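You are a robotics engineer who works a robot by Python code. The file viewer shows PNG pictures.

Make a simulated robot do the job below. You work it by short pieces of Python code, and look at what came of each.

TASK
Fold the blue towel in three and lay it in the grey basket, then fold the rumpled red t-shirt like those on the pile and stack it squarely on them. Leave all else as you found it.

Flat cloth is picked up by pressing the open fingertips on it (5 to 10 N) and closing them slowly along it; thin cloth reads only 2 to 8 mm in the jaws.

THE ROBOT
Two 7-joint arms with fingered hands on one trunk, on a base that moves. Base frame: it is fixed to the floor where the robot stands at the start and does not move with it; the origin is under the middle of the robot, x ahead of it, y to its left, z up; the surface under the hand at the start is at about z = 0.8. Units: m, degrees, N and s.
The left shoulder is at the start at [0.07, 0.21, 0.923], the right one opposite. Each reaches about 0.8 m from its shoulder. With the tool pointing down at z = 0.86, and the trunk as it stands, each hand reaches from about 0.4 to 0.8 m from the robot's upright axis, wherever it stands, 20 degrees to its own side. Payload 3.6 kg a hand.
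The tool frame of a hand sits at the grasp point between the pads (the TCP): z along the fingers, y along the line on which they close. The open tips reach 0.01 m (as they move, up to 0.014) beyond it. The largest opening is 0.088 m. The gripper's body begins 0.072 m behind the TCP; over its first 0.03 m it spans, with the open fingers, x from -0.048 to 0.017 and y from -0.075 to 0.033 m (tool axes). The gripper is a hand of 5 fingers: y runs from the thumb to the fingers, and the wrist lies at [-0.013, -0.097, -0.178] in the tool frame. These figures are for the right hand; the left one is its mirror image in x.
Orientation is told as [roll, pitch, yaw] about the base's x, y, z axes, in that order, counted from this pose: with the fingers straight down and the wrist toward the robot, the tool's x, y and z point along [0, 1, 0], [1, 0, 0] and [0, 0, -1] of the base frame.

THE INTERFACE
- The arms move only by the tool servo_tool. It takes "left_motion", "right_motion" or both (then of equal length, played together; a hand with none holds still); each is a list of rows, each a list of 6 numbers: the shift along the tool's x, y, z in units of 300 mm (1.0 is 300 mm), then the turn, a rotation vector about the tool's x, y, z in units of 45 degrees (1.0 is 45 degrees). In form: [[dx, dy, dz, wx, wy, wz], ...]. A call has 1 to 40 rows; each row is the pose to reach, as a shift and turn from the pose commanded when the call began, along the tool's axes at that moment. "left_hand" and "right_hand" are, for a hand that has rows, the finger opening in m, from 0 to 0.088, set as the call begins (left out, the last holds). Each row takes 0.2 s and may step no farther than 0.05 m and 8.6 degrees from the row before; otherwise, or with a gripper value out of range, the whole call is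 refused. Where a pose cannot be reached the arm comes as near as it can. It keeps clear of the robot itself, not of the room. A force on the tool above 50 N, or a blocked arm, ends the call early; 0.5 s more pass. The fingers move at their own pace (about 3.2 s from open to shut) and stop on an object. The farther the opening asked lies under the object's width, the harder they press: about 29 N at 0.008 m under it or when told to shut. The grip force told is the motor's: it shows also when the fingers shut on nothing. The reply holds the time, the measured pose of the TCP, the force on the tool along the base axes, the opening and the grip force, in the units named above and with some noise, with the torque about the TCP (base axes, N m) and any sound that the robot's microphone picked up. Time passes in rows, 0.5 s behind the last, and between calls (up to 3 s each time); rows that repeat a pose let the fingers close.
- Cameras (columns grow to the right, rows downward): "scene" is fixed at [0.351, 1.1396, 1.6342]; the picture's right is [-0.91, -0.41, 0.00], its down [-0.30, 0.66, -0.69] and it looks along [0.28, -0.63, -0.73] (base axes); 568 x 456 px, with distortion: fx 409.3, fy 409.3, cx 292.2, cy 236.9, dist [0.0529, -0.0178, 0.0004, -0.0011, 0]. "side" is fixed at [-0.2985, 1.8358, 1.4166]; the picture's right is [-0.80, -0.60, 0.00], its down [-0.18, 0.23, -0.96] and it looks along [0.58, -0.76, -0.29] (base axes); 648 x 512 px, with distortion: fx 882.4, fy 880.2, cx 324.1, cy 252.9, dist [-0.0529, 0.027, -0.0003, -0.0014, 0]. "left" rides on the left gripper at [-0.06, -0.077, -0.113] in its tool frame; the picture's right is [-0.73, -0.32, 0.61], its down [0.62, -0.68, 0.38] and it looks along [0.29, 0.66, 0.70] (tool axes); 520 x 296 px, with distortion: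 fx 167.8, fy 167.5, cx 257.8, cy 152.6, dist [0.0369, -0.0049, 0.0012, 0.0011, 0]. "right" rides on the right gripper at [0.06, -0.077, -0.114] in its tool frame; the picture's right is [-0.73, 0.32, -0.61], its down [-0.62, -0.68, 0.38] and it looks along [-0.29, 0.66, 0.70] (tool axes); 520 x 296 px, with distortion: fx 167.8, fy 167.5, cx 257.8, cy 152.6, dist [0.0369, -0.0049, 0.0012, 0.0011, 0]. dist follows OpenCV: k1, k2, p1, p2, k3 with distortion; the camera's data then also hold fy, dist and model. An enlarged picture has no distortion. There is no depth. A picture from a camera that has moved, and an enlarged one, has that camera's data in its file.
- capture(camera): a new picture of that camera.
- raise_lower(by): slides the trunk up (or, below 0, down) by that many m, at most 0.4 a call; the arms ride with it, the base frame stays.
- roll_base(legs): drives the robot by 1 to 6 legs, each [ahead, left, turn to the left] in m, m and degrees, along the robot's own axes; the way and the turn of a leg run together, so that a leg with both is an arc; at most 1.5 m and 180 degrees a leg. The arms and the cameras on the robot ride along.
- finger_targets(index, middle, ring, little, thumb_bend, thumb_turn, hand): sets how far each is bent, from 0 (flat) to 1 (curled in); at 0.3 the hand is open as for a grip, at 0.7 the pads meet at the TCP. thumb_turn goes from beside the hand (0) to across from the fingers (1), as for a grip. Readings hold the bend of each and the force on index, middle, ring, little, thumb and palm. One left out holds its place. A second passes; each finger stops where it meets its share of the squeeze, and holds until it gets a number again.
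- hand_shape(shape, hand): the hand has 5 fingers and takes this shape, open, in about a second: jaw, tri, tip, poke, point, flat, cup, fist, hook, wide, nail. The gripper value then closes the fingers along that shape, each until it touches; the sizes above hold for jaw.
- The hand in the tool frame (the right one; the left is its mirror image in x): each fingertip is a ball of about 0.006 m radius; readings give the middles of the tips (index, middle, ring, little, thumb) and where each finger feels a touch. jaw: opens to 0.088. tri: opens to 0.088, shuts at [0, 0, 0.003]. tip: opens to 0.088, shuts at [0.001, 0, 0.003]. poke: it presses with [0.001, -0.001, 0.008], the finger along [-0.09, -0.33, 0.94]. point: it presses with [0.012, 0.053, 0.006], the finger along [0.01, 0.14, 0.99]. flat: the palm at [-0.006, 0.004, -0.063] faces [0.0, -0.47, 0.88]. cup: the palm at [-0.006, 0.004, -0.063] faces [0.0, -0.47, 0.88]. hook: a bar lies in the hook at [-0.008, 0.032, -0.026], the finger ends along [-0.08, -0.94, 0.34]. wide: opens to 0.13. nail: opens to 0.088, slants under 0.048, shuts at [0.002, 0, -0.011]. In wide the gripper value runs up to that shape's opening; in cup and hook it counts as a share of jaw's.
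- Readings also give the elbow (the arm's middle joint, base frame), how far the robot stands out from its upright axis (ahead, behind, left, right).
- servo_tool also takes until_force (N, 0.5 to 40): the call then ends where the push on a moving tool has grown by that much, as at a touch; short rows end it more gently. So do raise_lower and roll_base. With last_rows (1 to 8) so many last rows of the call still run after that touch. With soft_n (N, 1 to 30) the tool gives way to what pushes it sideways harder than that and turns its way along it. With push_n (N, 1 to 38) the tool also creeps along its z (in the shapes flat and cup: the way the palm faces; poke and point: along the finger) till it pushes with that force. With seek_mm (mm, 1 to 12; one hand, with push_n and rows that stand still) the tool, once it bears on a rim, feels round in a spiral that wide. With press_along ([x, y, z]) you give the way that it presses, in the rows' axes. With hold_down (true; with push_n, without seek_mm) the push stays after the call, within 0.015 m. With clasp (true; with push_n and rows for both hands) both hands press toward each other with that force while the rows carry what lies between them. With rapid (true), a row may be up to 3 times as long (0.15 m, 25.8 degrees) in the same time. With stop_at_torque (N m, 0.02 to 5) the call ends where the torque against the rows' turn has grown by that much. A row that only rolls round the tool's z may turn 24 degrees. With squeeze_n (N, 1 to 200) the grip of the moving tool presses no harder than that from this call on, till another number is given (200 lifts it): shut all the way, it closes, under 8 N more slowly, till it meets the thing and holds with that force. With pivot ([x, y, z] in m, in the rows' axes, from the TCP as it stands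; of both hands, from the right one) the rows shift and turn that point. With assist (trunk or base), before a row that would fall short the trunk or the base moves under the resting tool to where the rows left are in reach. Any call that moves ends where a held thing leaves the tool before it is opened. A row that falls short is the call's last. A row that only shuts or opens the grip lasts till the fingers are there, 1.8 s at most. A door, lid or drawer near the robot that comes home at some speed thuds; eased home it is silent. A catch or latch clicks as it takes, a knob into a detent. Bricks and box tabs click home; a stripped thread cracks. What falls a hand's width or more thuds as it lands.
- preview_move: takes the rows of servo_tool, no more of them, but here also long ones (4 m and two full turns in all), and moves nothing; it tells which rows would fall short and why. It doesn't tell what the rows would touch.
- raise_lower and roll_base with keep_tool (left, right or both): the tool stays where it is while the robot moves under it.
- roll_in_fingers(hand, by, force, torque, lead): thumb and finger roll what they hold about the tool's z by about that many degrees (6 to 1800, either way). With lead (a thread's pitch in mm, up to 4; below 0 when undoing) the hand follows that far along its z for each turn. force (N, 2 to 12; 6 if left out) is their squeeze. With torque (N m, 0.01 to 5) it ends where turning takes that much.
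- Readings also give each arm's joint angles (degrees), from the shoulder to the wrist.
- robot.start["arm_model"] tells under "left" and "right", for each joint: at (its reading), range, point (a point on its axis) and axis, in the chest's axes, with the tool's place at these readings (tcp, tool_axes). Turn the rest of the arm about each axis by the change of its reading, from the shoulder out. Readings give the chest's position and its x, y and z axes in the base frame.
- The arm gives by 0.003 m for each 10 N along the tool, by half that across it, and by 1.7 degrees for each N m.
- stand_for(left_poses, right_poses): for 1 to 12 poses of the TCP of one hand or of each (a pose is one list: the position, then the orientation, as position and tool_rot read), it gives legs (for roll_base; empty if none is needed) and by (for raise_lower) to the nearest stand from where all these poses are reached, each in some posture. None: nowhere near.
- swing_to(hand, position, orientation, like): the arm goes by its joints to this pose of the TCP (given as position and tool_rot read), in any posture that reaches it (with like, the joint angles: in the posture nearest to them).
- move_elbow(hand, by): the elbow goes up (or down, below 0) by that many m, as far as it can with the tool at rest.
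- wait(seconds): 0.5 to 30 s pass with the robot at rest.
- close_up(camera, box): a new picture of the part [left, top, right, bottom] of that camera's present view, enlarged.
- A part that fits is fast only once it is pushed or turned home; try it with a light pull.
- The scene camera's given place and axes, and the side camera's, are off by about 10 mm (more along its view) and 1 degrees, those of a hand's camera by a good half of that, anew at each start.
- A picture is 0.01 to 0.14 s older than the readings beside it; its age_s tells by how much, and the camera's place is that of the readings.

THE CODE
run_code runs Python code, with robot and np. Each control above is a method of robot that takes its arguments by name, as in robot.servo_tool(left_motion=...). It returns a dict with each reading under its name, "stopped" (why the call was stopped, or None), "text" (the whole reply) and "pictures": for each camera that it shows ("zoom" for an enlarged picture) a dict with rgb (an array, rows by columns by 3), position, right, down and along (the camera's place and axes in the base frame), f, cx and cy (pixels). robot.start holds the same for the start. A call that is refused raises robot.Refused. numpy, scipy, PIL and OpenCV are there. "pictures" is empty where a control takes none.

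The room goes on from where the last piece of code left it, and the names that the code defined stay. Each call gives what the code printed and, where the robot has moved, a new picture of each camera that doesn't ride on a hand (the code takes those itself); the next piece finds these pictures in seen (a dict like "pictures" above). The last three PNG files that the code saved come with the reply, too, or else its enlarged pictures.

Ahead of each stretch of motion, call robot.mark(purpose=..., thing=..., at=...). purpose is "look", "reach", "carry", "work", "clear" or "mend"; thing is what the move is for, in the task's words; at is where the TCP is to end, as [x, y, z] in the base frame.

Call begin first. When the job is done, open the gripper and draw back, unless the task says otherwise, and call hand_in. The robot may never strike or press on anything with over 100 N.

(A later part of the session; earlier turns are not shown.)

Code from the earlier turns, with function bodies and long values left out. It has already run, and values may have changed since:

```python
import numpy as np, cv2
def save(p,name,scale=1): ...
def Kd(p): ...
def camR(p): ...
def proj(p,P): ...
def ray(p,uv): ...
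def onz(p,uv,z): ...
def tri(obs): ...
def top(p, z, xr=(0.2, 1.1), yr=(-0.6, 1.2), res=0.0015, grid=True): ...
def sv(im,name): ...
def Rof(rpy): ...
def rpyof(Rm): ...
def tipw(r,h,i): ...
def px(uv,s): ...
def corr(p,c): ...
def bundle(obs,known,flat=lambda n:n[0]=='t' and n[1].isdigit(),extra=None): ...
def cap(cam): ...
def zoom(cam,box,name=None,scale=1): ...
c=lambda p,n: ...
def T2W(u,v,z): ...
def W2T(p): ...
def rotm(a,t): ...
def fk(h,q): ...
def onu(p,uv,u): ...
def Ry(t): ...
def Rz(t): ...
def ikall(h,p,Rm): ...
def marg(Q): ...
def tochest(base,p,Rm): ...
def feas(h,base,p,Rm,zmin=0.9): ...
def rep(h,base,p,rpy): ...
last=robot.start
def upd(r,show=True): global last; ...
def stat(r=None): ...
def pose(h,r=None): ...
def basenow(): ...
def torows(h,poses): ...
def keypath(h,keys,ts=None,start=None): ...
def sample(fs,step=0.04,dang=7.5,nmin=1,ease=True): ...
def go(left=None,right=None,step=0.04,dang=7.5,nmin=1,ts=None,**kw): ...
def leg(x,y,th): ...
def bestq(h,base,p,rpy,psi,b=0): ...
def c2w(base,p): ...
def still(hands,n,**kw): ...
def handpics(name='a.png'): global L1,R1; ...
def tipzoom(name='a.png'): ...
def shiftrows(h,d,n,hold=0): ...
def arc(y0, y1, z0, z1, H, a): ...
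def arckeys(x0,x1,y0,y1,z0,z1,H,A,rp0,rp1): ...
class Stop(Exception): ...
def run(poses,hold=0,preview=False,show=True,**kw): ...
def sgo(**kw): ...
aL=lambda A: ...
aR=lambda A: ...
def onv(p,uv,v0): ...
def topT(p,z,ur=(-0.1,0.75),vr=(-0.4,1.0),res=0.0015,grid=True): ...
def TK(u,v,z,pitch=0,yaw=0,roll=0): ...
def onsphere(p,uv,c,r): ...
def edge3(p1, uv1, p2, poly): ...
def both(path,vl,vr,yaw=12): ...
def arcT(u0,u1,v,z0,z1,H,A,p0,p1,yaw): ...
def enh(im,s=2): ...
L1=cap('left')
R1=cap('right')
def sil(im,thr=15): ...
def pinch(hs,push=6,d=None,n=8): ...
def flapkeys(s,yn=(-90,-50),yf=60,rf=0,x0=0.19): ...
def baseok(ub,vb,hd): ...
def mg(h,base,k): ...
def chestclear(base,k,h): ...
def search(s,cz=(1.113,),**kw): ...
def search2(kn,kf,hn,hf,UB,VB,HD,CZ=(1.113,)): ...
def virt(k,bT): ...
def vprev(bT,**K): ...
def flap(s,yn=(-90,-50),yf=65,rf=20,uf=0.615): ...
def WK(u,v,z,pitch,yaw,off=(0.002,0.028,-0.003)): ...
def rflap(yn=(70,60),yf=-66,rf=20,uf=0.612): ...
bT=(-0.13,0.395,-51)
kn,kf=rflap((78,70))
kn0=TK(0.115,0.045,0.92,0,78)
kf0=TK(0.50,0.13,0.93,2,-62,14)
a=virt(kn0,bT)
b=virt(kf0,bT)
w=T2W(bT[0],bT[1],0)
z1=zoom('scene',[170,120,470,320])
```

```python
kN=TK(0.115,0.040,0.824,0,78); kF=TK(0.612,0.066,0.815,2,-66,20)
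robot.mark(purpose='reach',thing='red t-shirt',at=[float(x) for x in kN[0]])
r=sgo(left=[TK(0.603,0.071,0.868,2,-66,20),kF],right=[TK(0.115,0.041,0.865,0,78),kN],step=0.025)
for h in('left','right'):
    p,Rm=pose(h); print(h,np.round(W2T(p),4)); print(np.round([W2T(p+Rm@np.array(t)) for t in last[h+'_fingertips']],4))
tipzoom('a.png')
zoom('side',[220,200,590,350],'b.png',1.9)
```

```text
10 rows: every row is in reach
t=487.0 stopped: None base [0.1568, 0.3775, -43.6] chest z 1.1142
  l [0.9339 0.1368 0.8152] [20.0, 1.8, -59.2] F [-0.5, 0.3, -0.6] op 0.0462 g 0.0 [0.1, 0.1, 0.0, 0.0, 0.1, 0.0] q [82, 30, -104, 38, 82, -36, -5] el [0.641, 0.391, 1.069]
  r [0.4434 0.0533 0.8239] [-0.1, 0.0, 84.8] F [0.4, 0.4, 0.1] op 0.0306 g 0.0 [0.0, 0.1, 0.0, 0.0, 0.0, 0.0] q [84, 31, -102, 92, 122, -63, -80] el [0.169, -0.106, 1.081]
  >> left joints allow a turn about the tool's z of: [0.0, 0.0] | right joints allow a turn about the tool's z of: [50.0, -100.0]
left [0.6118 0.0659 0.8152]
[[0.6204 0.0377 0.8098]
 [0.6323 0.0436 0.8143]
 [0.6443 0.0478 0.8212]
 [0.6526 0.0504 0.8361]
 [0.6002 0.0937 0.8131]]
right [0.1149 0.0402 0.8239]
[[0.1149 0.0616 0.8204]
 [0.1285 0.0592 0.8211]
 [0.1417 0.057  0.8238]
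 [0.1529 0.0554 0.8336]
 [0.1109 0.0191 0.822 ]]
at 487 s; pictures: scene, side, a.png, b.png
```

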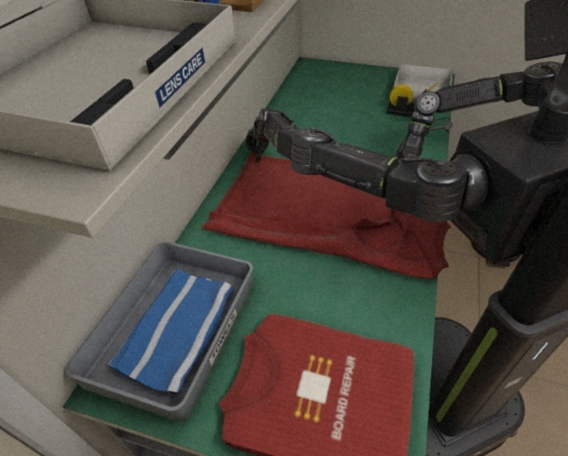

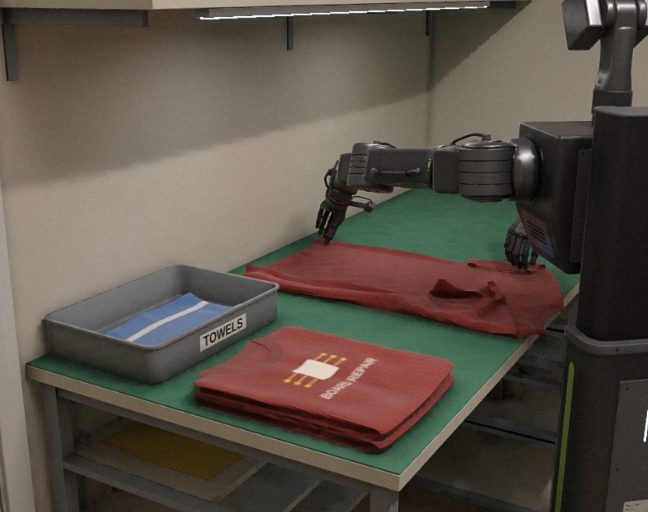

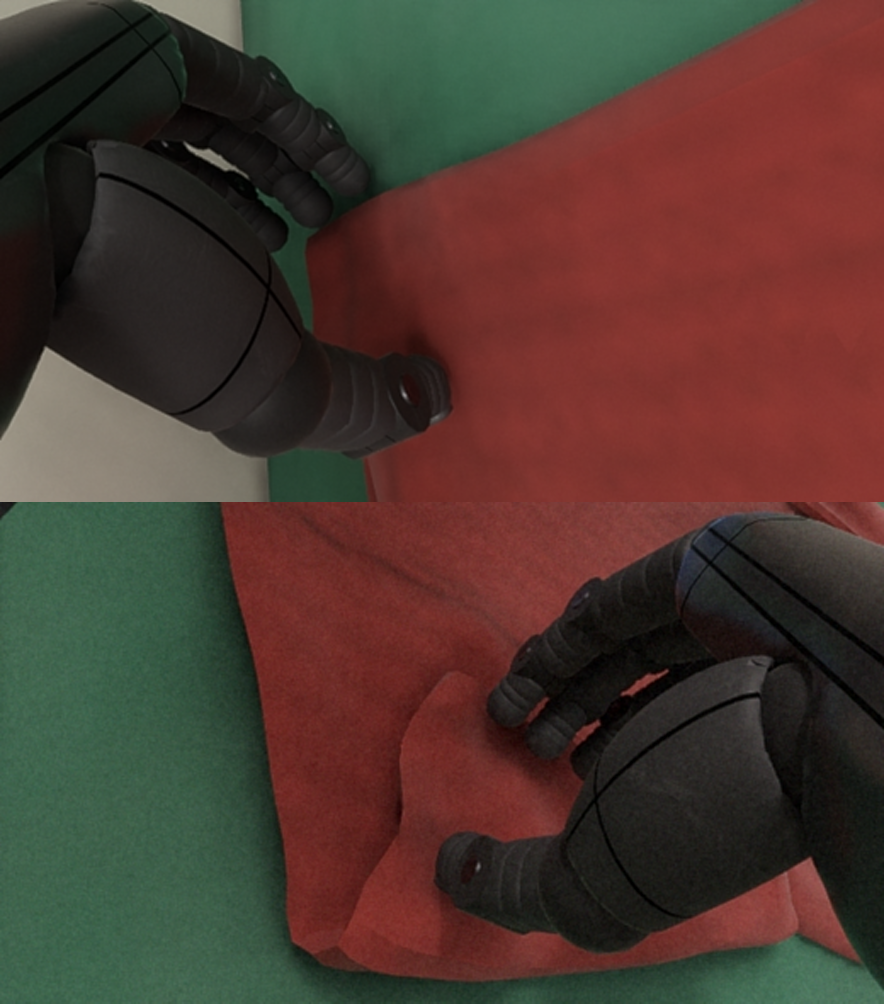

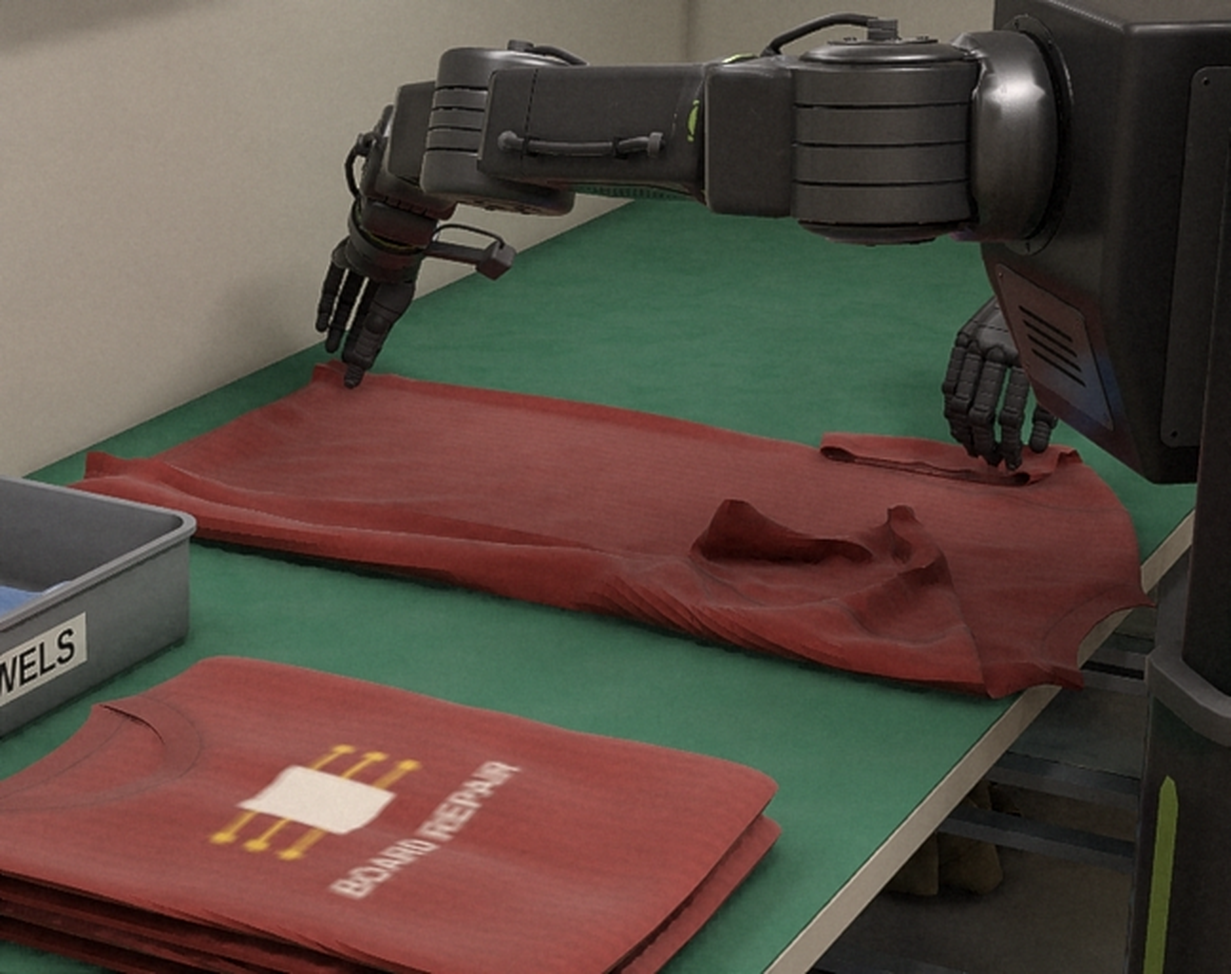

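```python
robot.mark(purpose='work',thing='red t-shirt',at=[float(x) for x in TK(0.115,0.04,0.814)[0]])
r=pinch(['left','right'],push=4.5)
for h in('left','right'): print(h,np.round(W2T(pose(h)[0]),4))
tipzoom('a.png')
zoom('side',[450,225,570,300],'b.png',1.6)
```

```text
t=491.5 stopped: stopped in row 2 (left hand): the held thing left the tool; the commanded pose is now the measured one base [0.1568, 0.3775, -43.6] chest z 1.1142
  l [0.9359 0.1369 0.8121] [20.0, 1.5, -59.2] F [-0.1, 1.1, 3.0] op 0.0 g 29.0 [0.0, 0.0, 0.1, 0.0, 0.1, 0.0] q [81, 30, -102, 35, 83, -36, -7] el [0.638, 0.386, 1.064]
  r [0.4439 0.0537 0.8154] [-0.1, 0.0, 84.8] F [-1.0, 0.4, 3.6] op 0.0 g 29.2 [0.0, 0.1, 0.0, 0.1, 0.0, 0.0] q [83, 30, -102, 91, 122, -63, -80] el [0.171, -0.105, 1.0749]
  >> left_mean force: [1.1, 0.92, 4.39] | right_mean force: [-0.93, -0.21, 3.9] | left joints allow a turn about the tool's z of: [0.0, 0.0] | right joints allow a turn about the tool's z of: [50.0, -100.0] | stopped in row 2 (left hand): the held thing left the tool; the commanded pose is now the measured one
Traceback (most recent call last):
  File "code164", line 2, in <module>
    r=pinch(['left','right'],push=4.5)
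  File "code110", line 3, in pinch
    r=run({h:shiftrows(h,(d or {}).get(h,[0,0,0]),n,1) for h in hs},push_n=push,**{h+'_hand':0.0 for h in hs})
  File "code31", line 10, in run
    raise Stop(r['stopped'])
Stop: stopped in row 2 (left hand): the held thing left the tool; the commanded pose is now the measured one
at 492 s; pictures: scene, side
```

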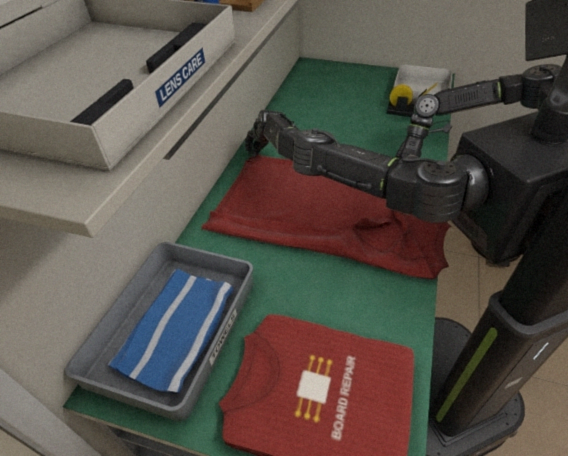

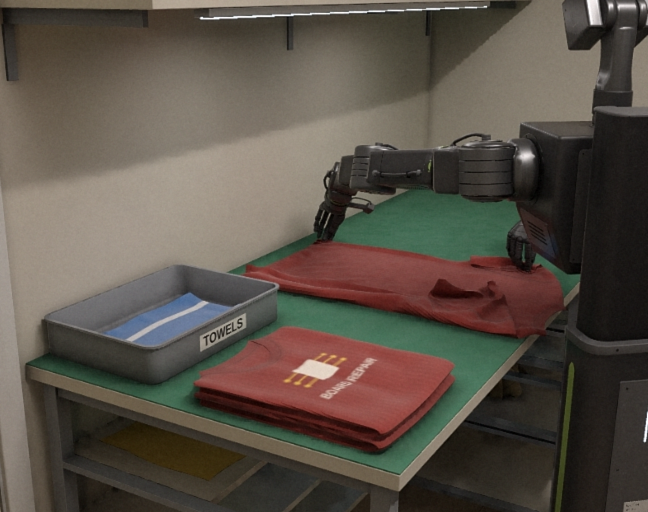

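```python
tipzoom('a.png')
zoom('side',[450,225,570,300],'b.png',1.6)
zoom('side',[285,205,375,270],'c.png',1.4)
```

```text
at 492 s; pictures: a.png, b.png, c.png
```

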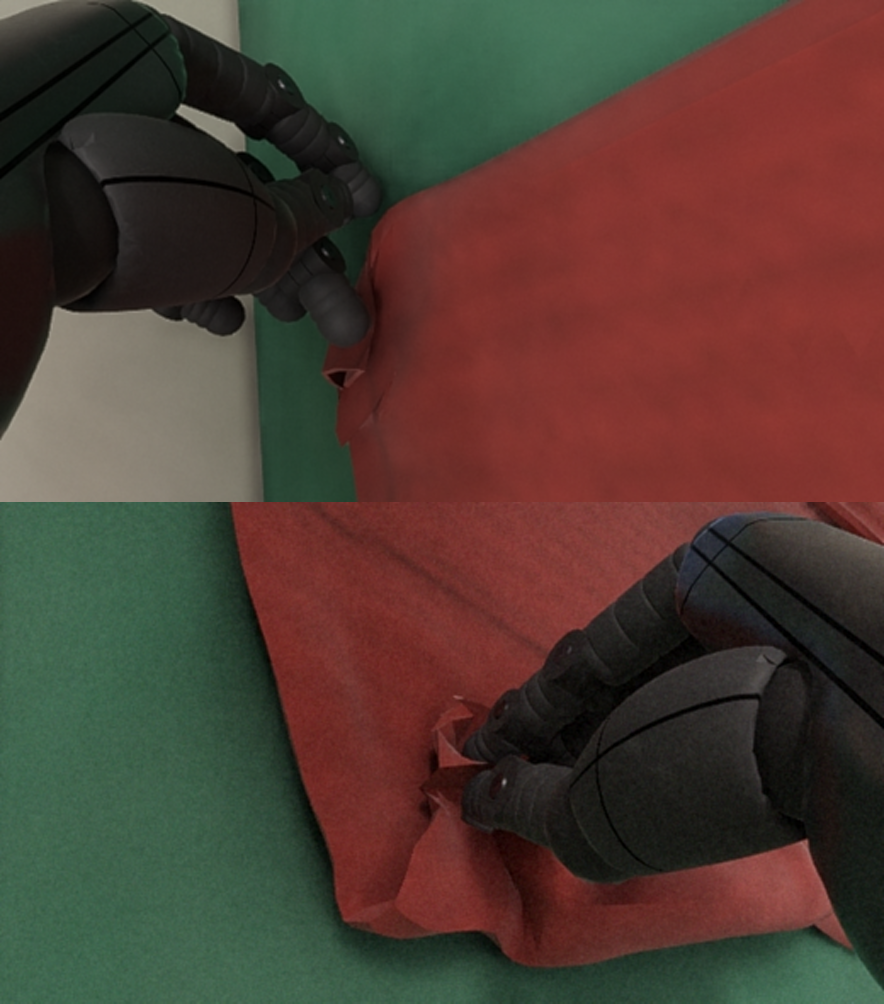

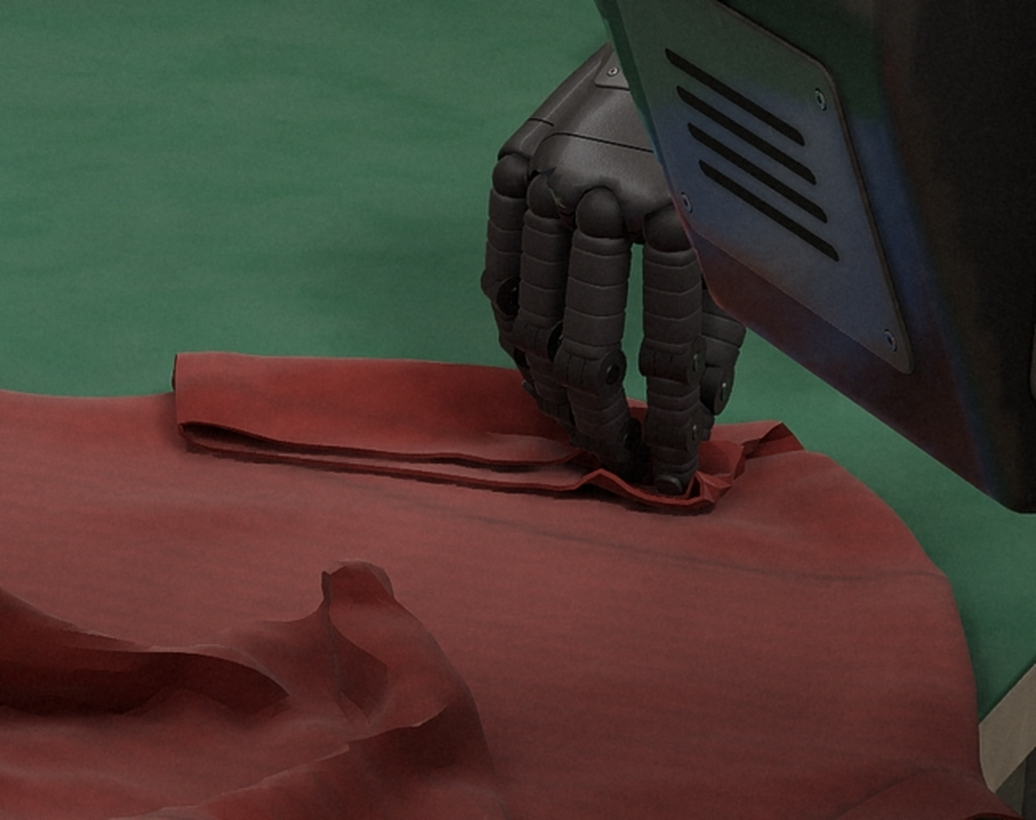

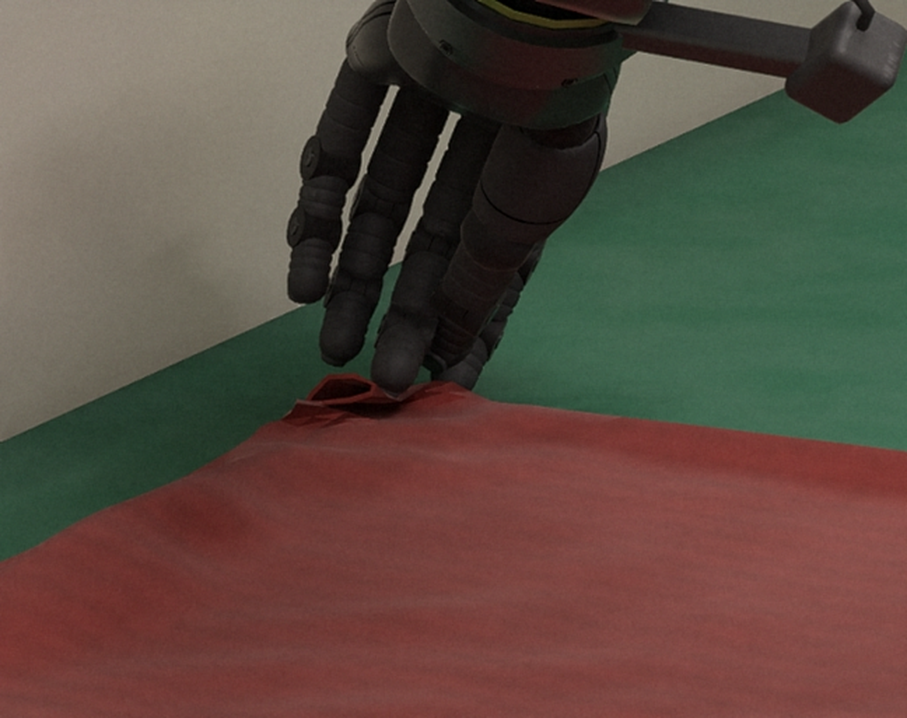

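```python
robot.mark(purpose='mend',thing='red t-shirt',at=[float(x) for x in TK(0.612,0.066,0.815)[0]])
pl,Rl=pose('left')
ps=[(pl+np.array([0,0,0.002]),Rl),(pl+np.array([0,0,0.003]),Rl),(pl+np.array([0,0,0.003]),Rl)]
r=run({'left':ps},left_hand=0.046)
p,Rm=pose('left'); print(np.round([W2T(p+Rm@np.array(t)) for t in last['left_fingertips']],4))
tipzoom('a.png')
zoom('side',[285,205,375,270],'c.png',1.4)
```

```text
t=493.3 stopped: None base [0.1568, 0.3775, -43.6] chest z 1.1142
  l [0.9356 0.1365 0.8143] [20.0, 1.7, -59.2] F [-1.1, 0.6, -0.4] op 0.0453 g 0.0 [0.0, 0.0, 0.0, 0.1, 0.0, 0.0] q [81, 30, -102, 36, 82, -36, -7] el [0.639, 0.387, 1.066]
  r [0.4441 0.0535 0.8154] [-0.1, 0.0, 84.8] F [-0.8, 0.7, 4.1] op 0.0 g 28.4 [0.1, 0.0, 0.1, 0.1, 0.0, 0.0] q [83, 30, -102, 91, 122, -63, -80] el [0.171, -0.105, 1.076]
  >> left joints allow a turn about the tool's z of: [0.0, 0.0]
[[0.6215 0.0379 0.8096]
 [0.6344 0.0425 0.8135]
 [0.6449 0.0468 0.8217]
 [0.6542 0.0488 0.8352]
 [0.6023 0.0932 0.8119]]
at 493 s; pictures: scene, side, a.png, c.png
```

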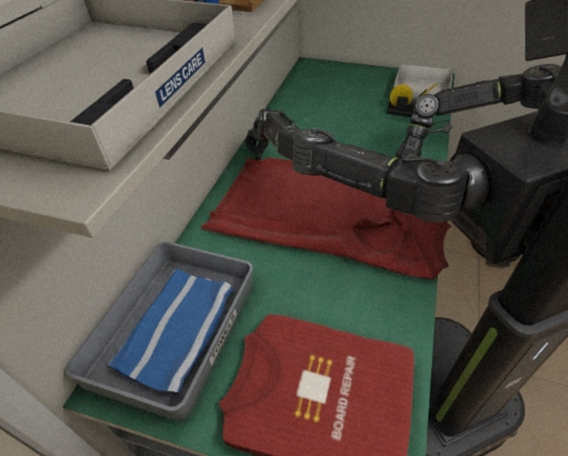

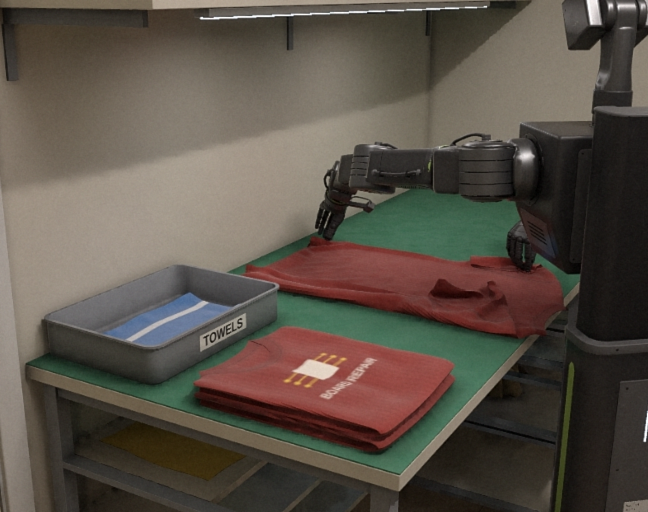

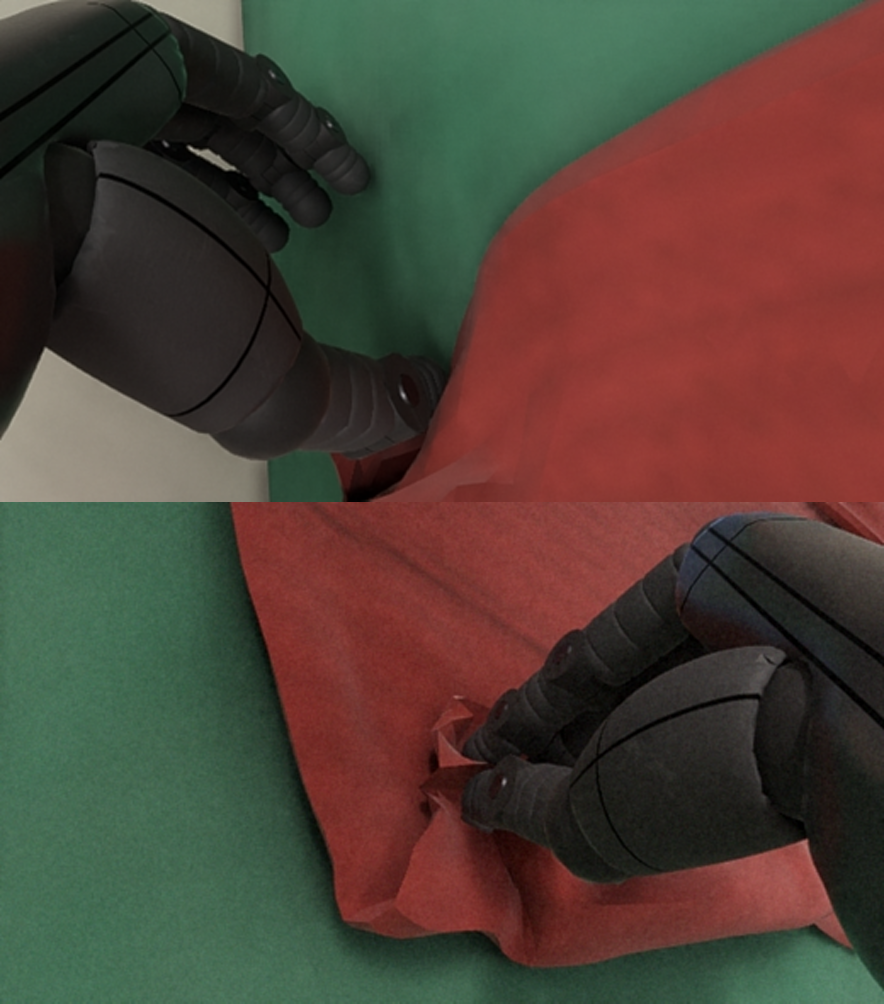

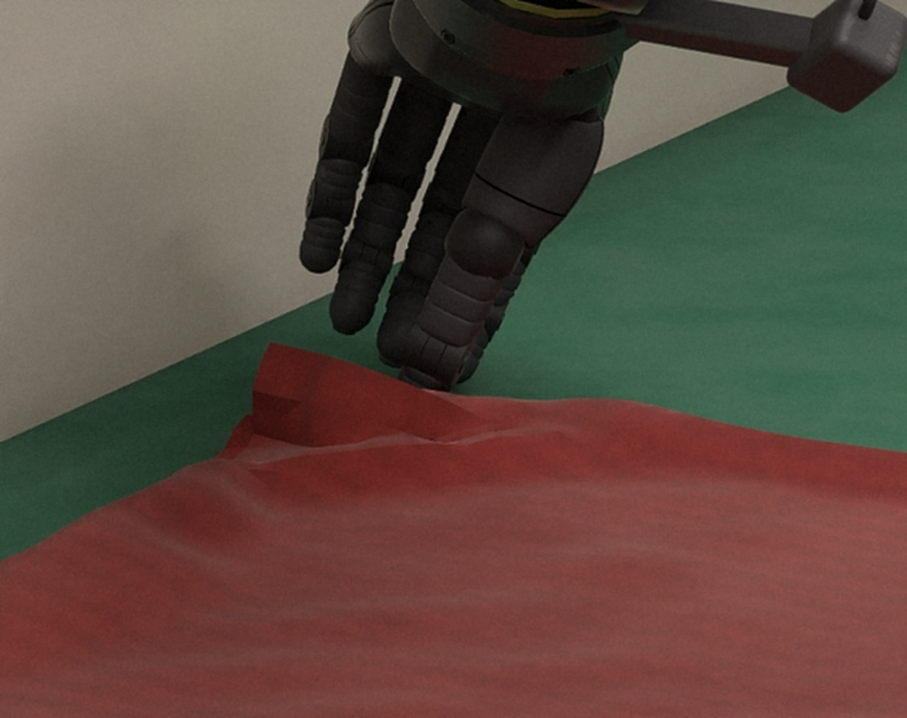

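```python
robot.mark(purpose='mend',thing='red t-shirt',at=[float(x) for x in TK(0.612,0.075,0.855)[0]])
r=sgo(left=[TK(0.614,0.062,0.835,1,-66,20),TK(0.612,0.075,0.857,0,-66,18)],step=0.015)
Lz=zoom('left',[215,130,385,290],'a.png',1.8)
S2=zoom('side',[265,215,375,285],'c.png',1.6)
C2=zoom('scene',[210,130,300,200],'b.png',1.6)
```

```text
5 rows: every row is in reach
t=494.7 stopped: None base [0.1568, 0.3775, -43.6] chest z 1.1142
  l [0.9328 0.1466 0.8566] [18.2, -0.1, -59.3] F [-0.2, 0.0, -0.3] op 0.0453 g 0.1 [0.0, 0.0, 0.0, 0.1, 0.1, 0.0] q [86, 37, -102, 48, 80, -39, -2] el [0.652, 0.423, 1.091]
  r [0.4441 0.0536 0.8154] [-0.1, 0.0, 84.8] F [-1.2, 0.5, 4.0] op 0.0 g 29.0 [0.0, 0.0, 0.1, 0.0, 0.1, 0.0] q [83, 30, -102, 91, 122, -63, -80] el [0.171, -0.105, 1.075]
  >> left joints allow a turn about the tool's z of: [20.0, -80.0]
at 495 s; pictures: scene, side, a.png, c.png, b.png
```

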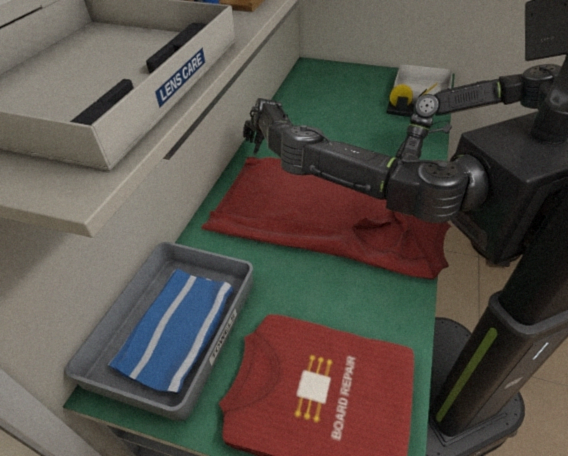

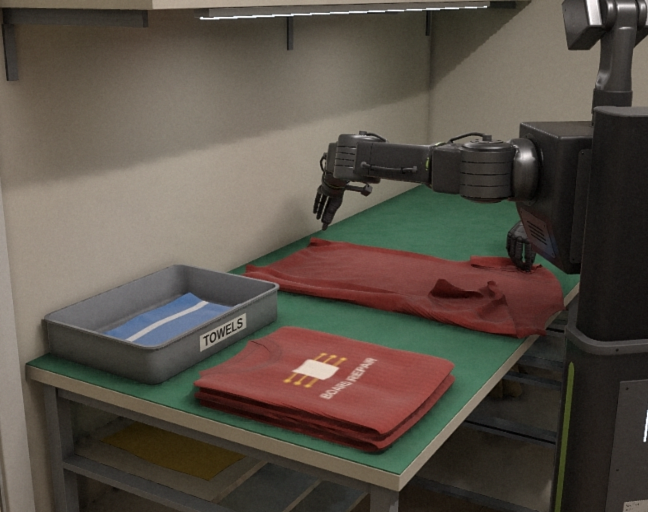

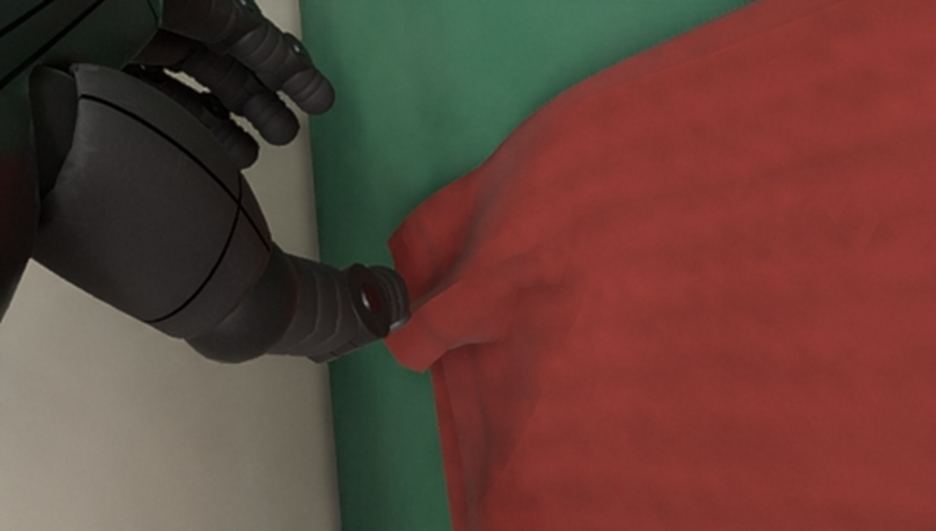

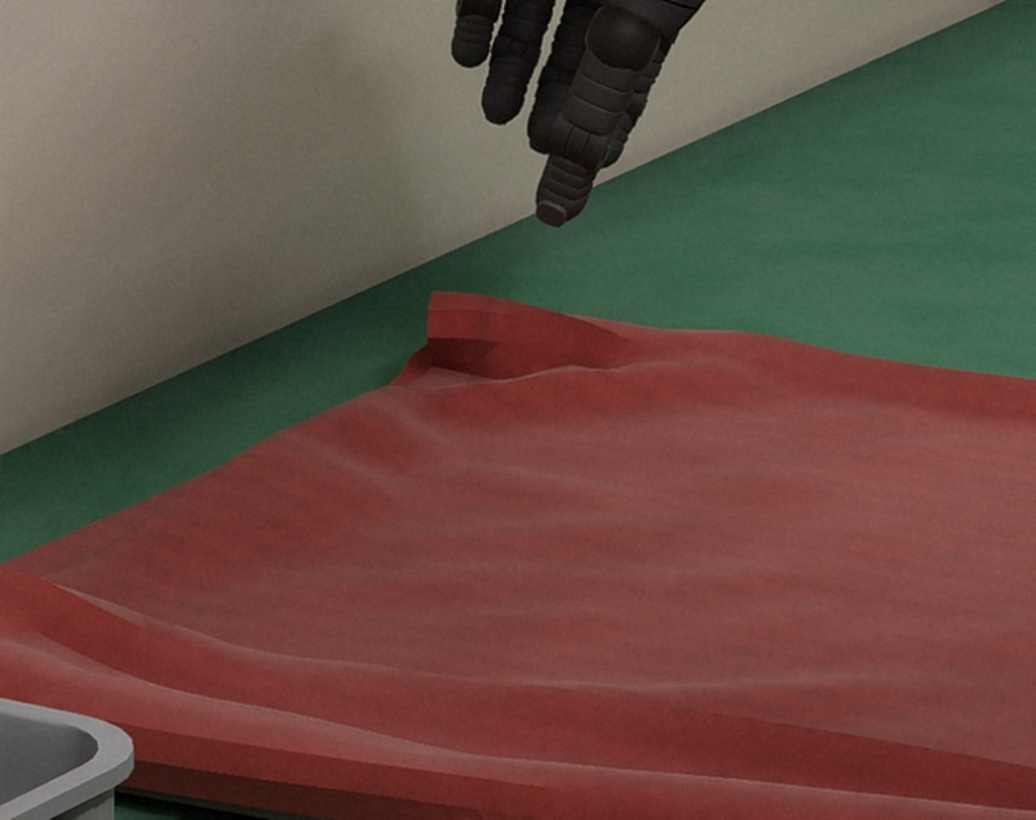

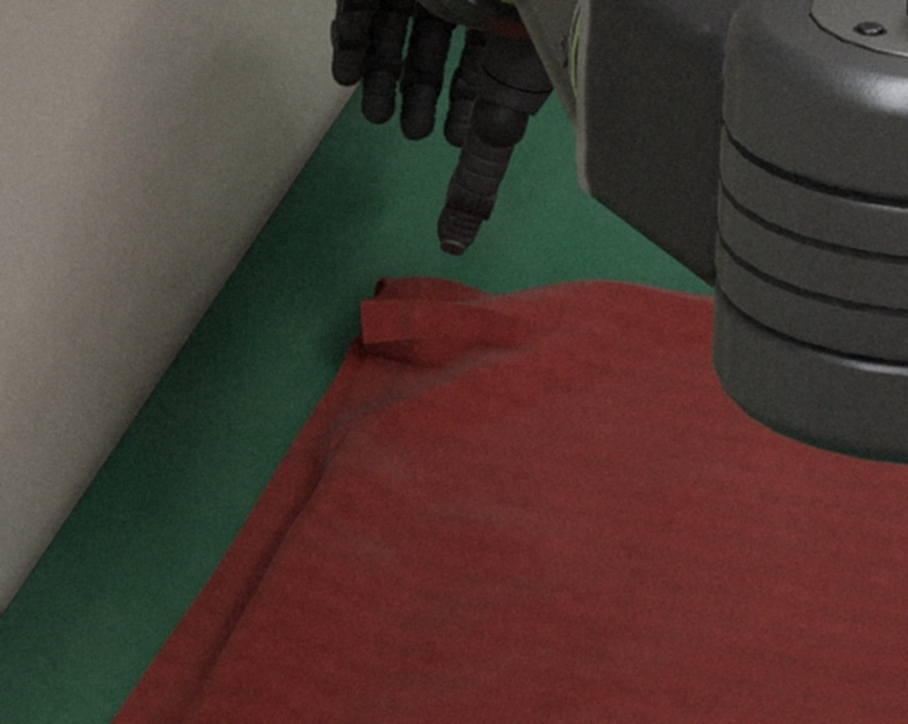

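```python
for nm,a,c in[('pleat top far',(432,292),(361,301)),('pleat in',(428,338),(362,344))]:
    X,res=tri([(S2,np.array(a)/1.6),(C2,np.array(c)/1.6)]); print(nm,np.round(W2T(X),4),res)
X,res=tri([(S2,np.array((428,338))/1.6),(C2,np.array((362,344))/1.6),(Lz,np.array((422,372))/1.8)]); print(np.round(W2T(X),4),res)
X,res=tri([(C2,np.array((382,279))/1.6),(Lz,np.array((388,243))/1.8)]); print('corner',np.round(W2T(X),4),res)
print(np.round(W2T(onz(Lz,np.array([(388,243),(410,210),(480,165),(560,95),(700,22),(432,375),(450,520)])/1.8,0.804)),4))
```

```text
pleat top far [0.6346 0.1149 0.8254] [array([0. , 0.1]), array([-0.4,  0.2])]
pleat in [0.6312 0.1239 0.8156] [array([-1.5,  0.4]), array([ 0.7, -0.3])]
[0.6316 0.123  0.8151] [array([-1.2,  0.9]), array([ 0.7, -0.5]), array([-0.3,  0.2])]
corner [0.6397 0.0861 0.8137] [array([-0.6, -0.7]), array([0.8, 0.2])]
[[0.6509 0.0843 0.804 ]
 [0.638  0.0755 0.804 ]
 [0.606  0.0684 0.804 ]
 [0.5754 0.0571 0.804 ]
 [0.5382 0.0531 0.804 ]
 [0.6387 0.125  0.804 ]
 [0.6397 0.1611 0.804 ]]
at 495 s; pictures: none, as the robot has not moved
```

```python
kF=TK(0.612,0.086,0.817,-1,-68,17)
robot.mark(purpose='mend',thing='red t-shirt',at=[float(x) for x in kF[0]])
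r=sgo(left=[kF],step=0.012,left_hand=0.038)
p,Rm=pose('left'); print(np.round([W2T(p+Rm@np.array(t)) for t in last['left_fingertips']],4))
tipzoom('a.png')
zoom('side',[285,205,375,270],'c.png',1.4)
```

```text
5 rows: every row is in reach
t=496.2 stopped: None base [0.1568, 0.3775, -43.6] chest z 1.1142
  l [0.9319 0.1574 0.8172] [16.8, -0.8, -61.3] F [0.3, 0.5, 0.3] op 0.0384 g 0.1 [0.1, 0.0, 0.0, 0.1, 0.0, 0.0] q [81, 38, -99, 46, 82, -34, -7] el [0.651, 0.43, 1.069]
  r [0.4441 0.0536 0.8154] [0.0, 0.0, 84.8] F [-1.0, 0.7, 3.7] op 0.0 g 29.1 [0.0, 0.1, 0.0, 0.0, 0.1, 0.1] q [83, 30, -102, 91, 122, -63, -80] el [0.171, -0.105, 1.076]
  >> left joints allow a turn about the tool's z of: [0.0, 0.0]
[[0.6183 0.0621 0.8132]
 [0.6301 0.0667 0.8172]
 [0.6421 0.0709 0.8243]
 [0.6517 0.0735 0.8373]
 [0.6028 0.1108 0.8139]]
at 496 s; pictures: scene, side, a.png, c.png
```

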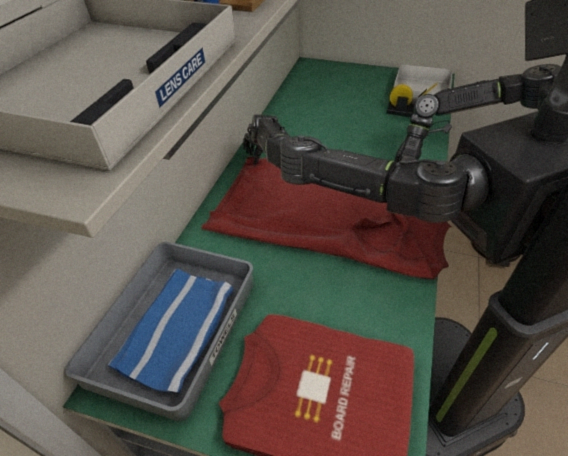

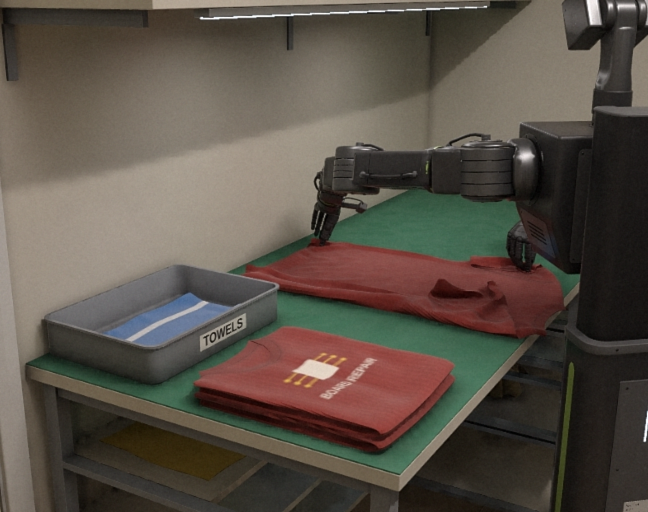

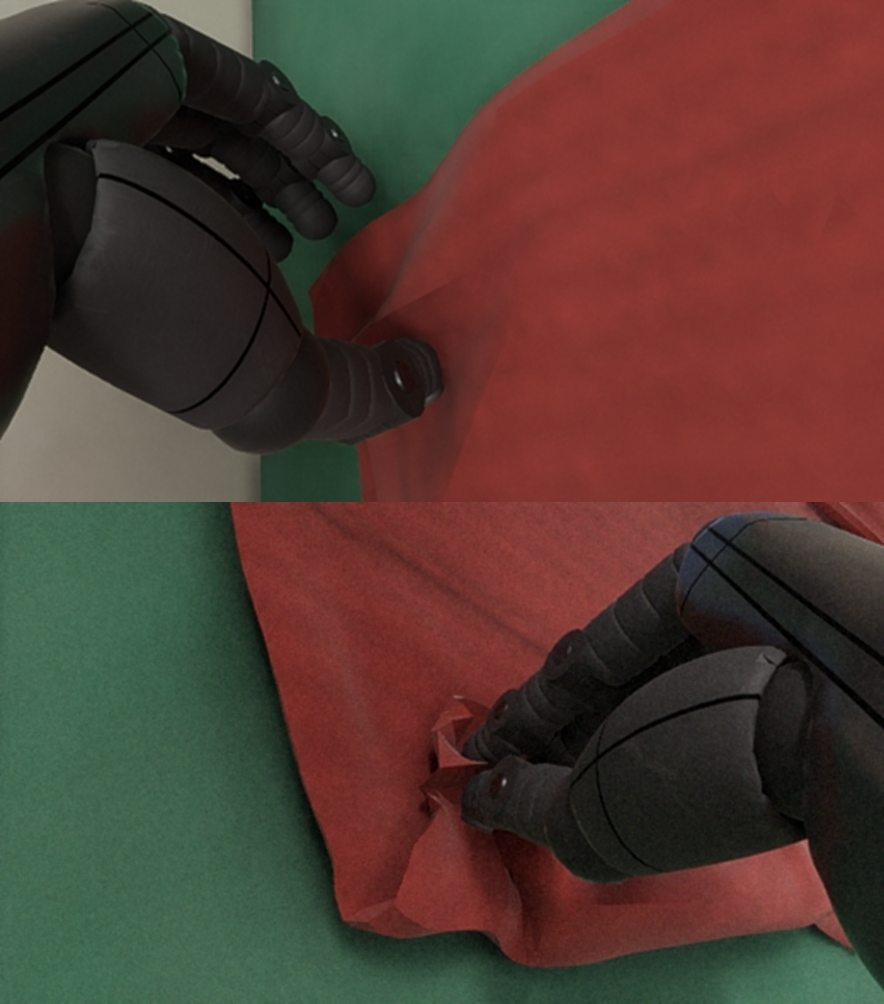

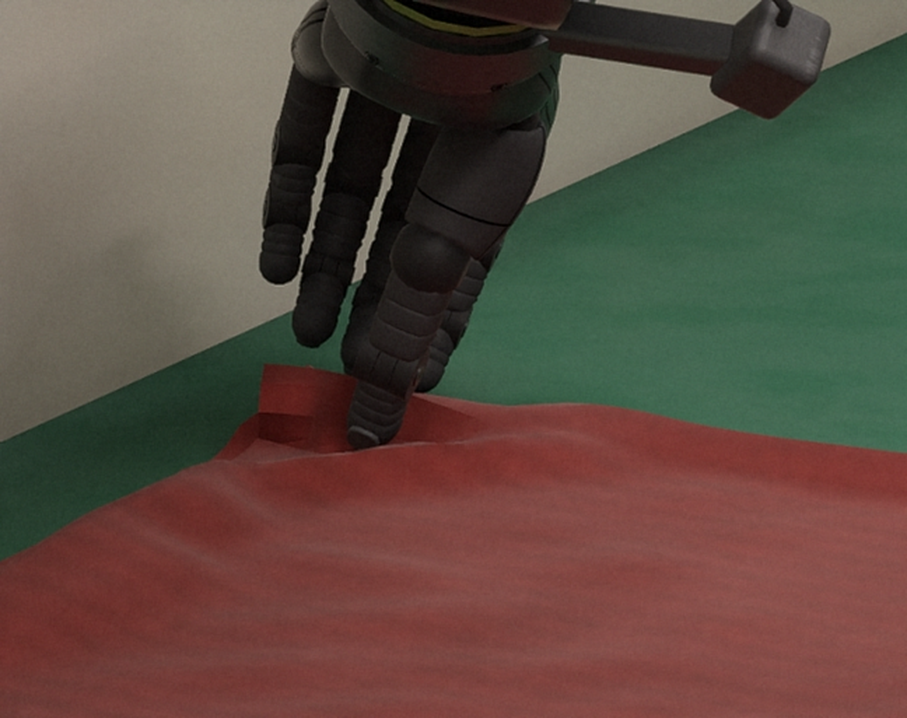

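```python
robot.mark(purpose='work',thing='red t-shirt',at=[float(x) for x in TK(0.612,0.086,0.812)[0]])
try:
    r=pinch(['left'],push=4)
except Stop as e: print(e)
p,Rm=pose('left'); print(np.round(W2T(p),4)); print(np.round([W2T(p+Rm@np.array(t)) for t in last['left_fingertips']],4))
tipzoom('a.png')
zoom('side',[285,205,375,270],'c.png',1.4)
```

```text
t=501.6 stopped: None base [0.1568, 0.3775, -43.6] chest z 1.1142
  l [0.9326 0.1579 0.8123] [17.0, -0.8, -61.3] F [-1.1, 1.9, 4.4] op 0.0 g 28.7 [0.0, 0.0, 0.0, 0.1, 0.1, 0.0] q [80, 38, -99, 45, 82, -34, -8] el [0.65, 0.427, 1.065]
  r [0.4439 0.0536 0.8155] [-0.1, 0.0, 84.8] F [-0.3, 0.5, 3.4] op 0.0 g 28.9 [0.1, 0.0, 0.1, 0.0, 0.0, 0.1] q [83, 30, -102, 91, 122, -63, -80] el [0.171, -0.105, 1.075]
  >> left_mean force: [-1.11, 1.71, 4.08] | right_mean force: [-0.44, 0.59, 3.39] | left joints allow a turn about the tool's z of: [0.0, 0.0]
[0.6129 0.087  0.8123]
[[0.6111 0.0824 0.8071]
 [0.6241 0.0904 0.8102]
 [0.6334 0.0963 0.8177]
 [0.6428 0.0985 0.8322]
 [0.6111 0.097  0.8095]]
at 502 s; pictures: scene, side, a.png, c.png
```

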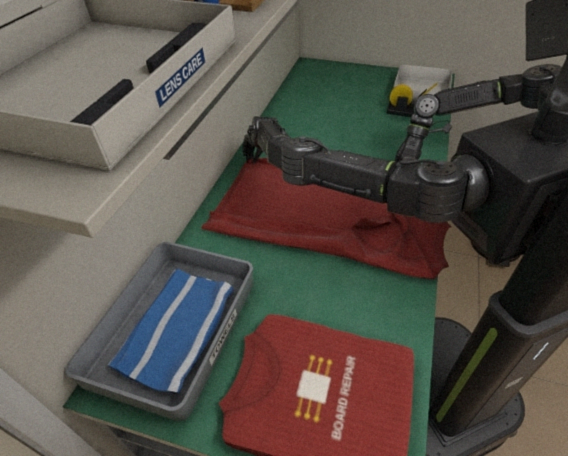

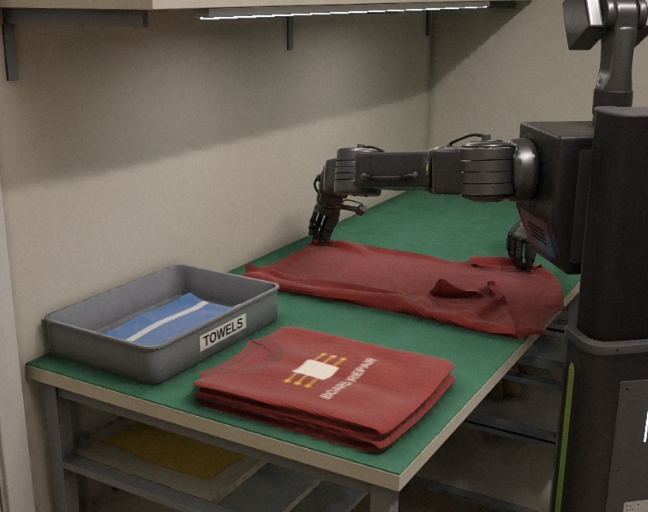

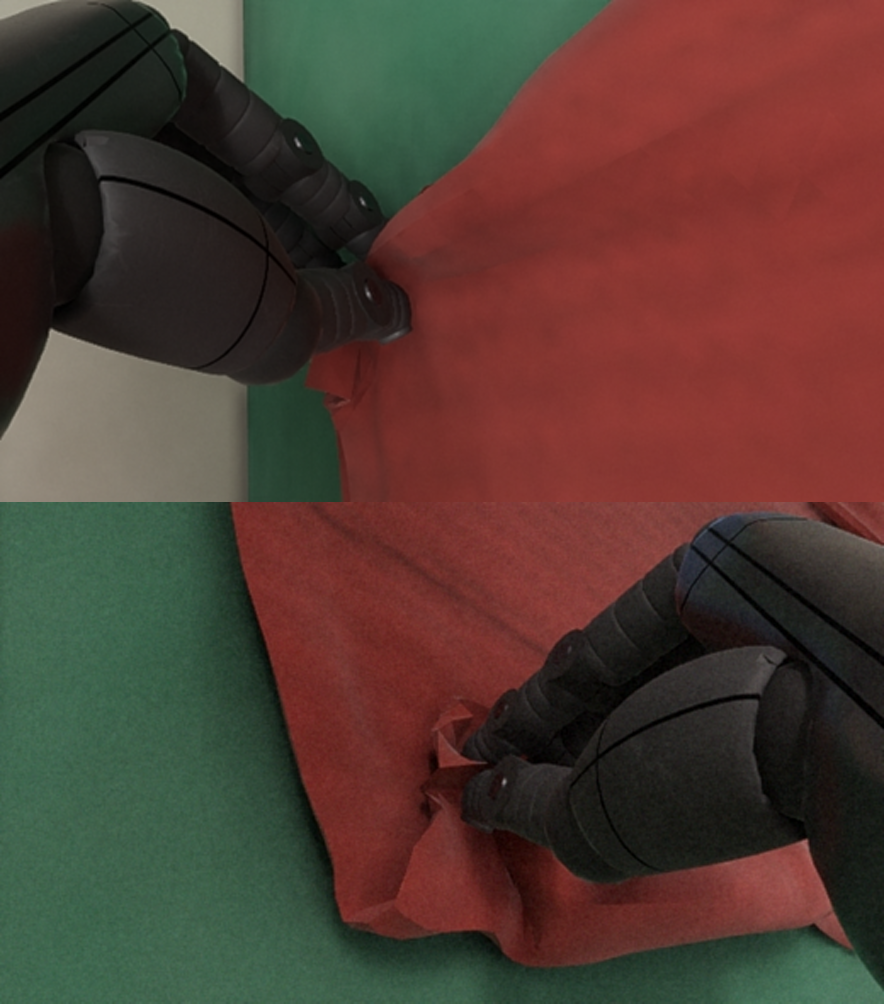

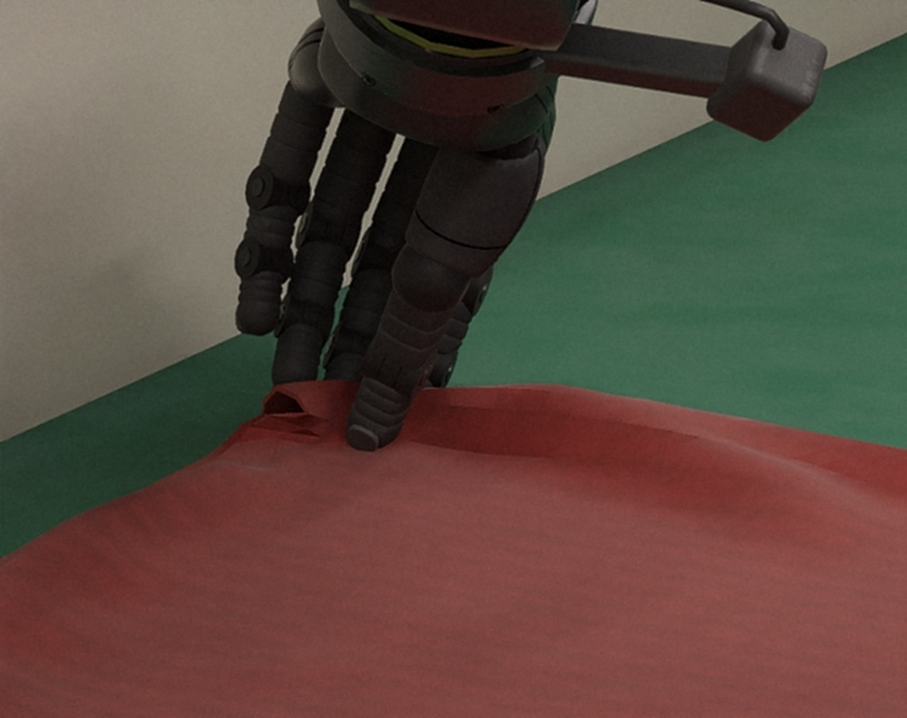

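```python
kn=[TK(0.115,0.036,0.86,0,78),TK(0.116,0.04,0.925,0,77)]
kf=[TK(0.613,0.087,0.826,0,-68,17),TK(0.614,0.096,0.845,0,-68,18)]
robot.mark(purpose='work',thing='red t-shirt',at=[float(x) for x in kn[-1][0]])
r=sgo(left=kf,right=kn,step=0.012,ts=[1,2])
zoom('side',[220,190,590,350],'b.png',1.9)
handpics('a.png')
```

```text
11 rows: every row is in reach
t=504.3 stopped: None base [0.1568, 0.3775, -43.6] chest z 1.1143
  l [0.9329 0.1675 0.8423] [17.8, -0.2, -61.4] F [-0.5, 0.6, -0.4] op 0.0 g 13.0 [0.1, 0.0, 0.0, 0.0, 0.0, 0.1] q [84, 42, -99, 52, 79, -38, -4] el [0.655, 0.447, 1.083]
  r [0.4447 0.0532 0.924 ] [-0.1, 0.1, 83.8] F [0.8, 0.7, -0.6] op 0.0 g 29.1 [0.0, 0.0, 0.1, 0.1, 0.0, 0.0] q [94, 33, -97, 96, 128, -70, -72] el [0.16, -0.111, 1.129]
  >> left joints allow a turn about the tool's z of: [20.0, -90.0] | right joints allow a turn about the tool's z of: [240.0, -40.0]
at 505 s; pictures: scene, side, b.png, a.png
```

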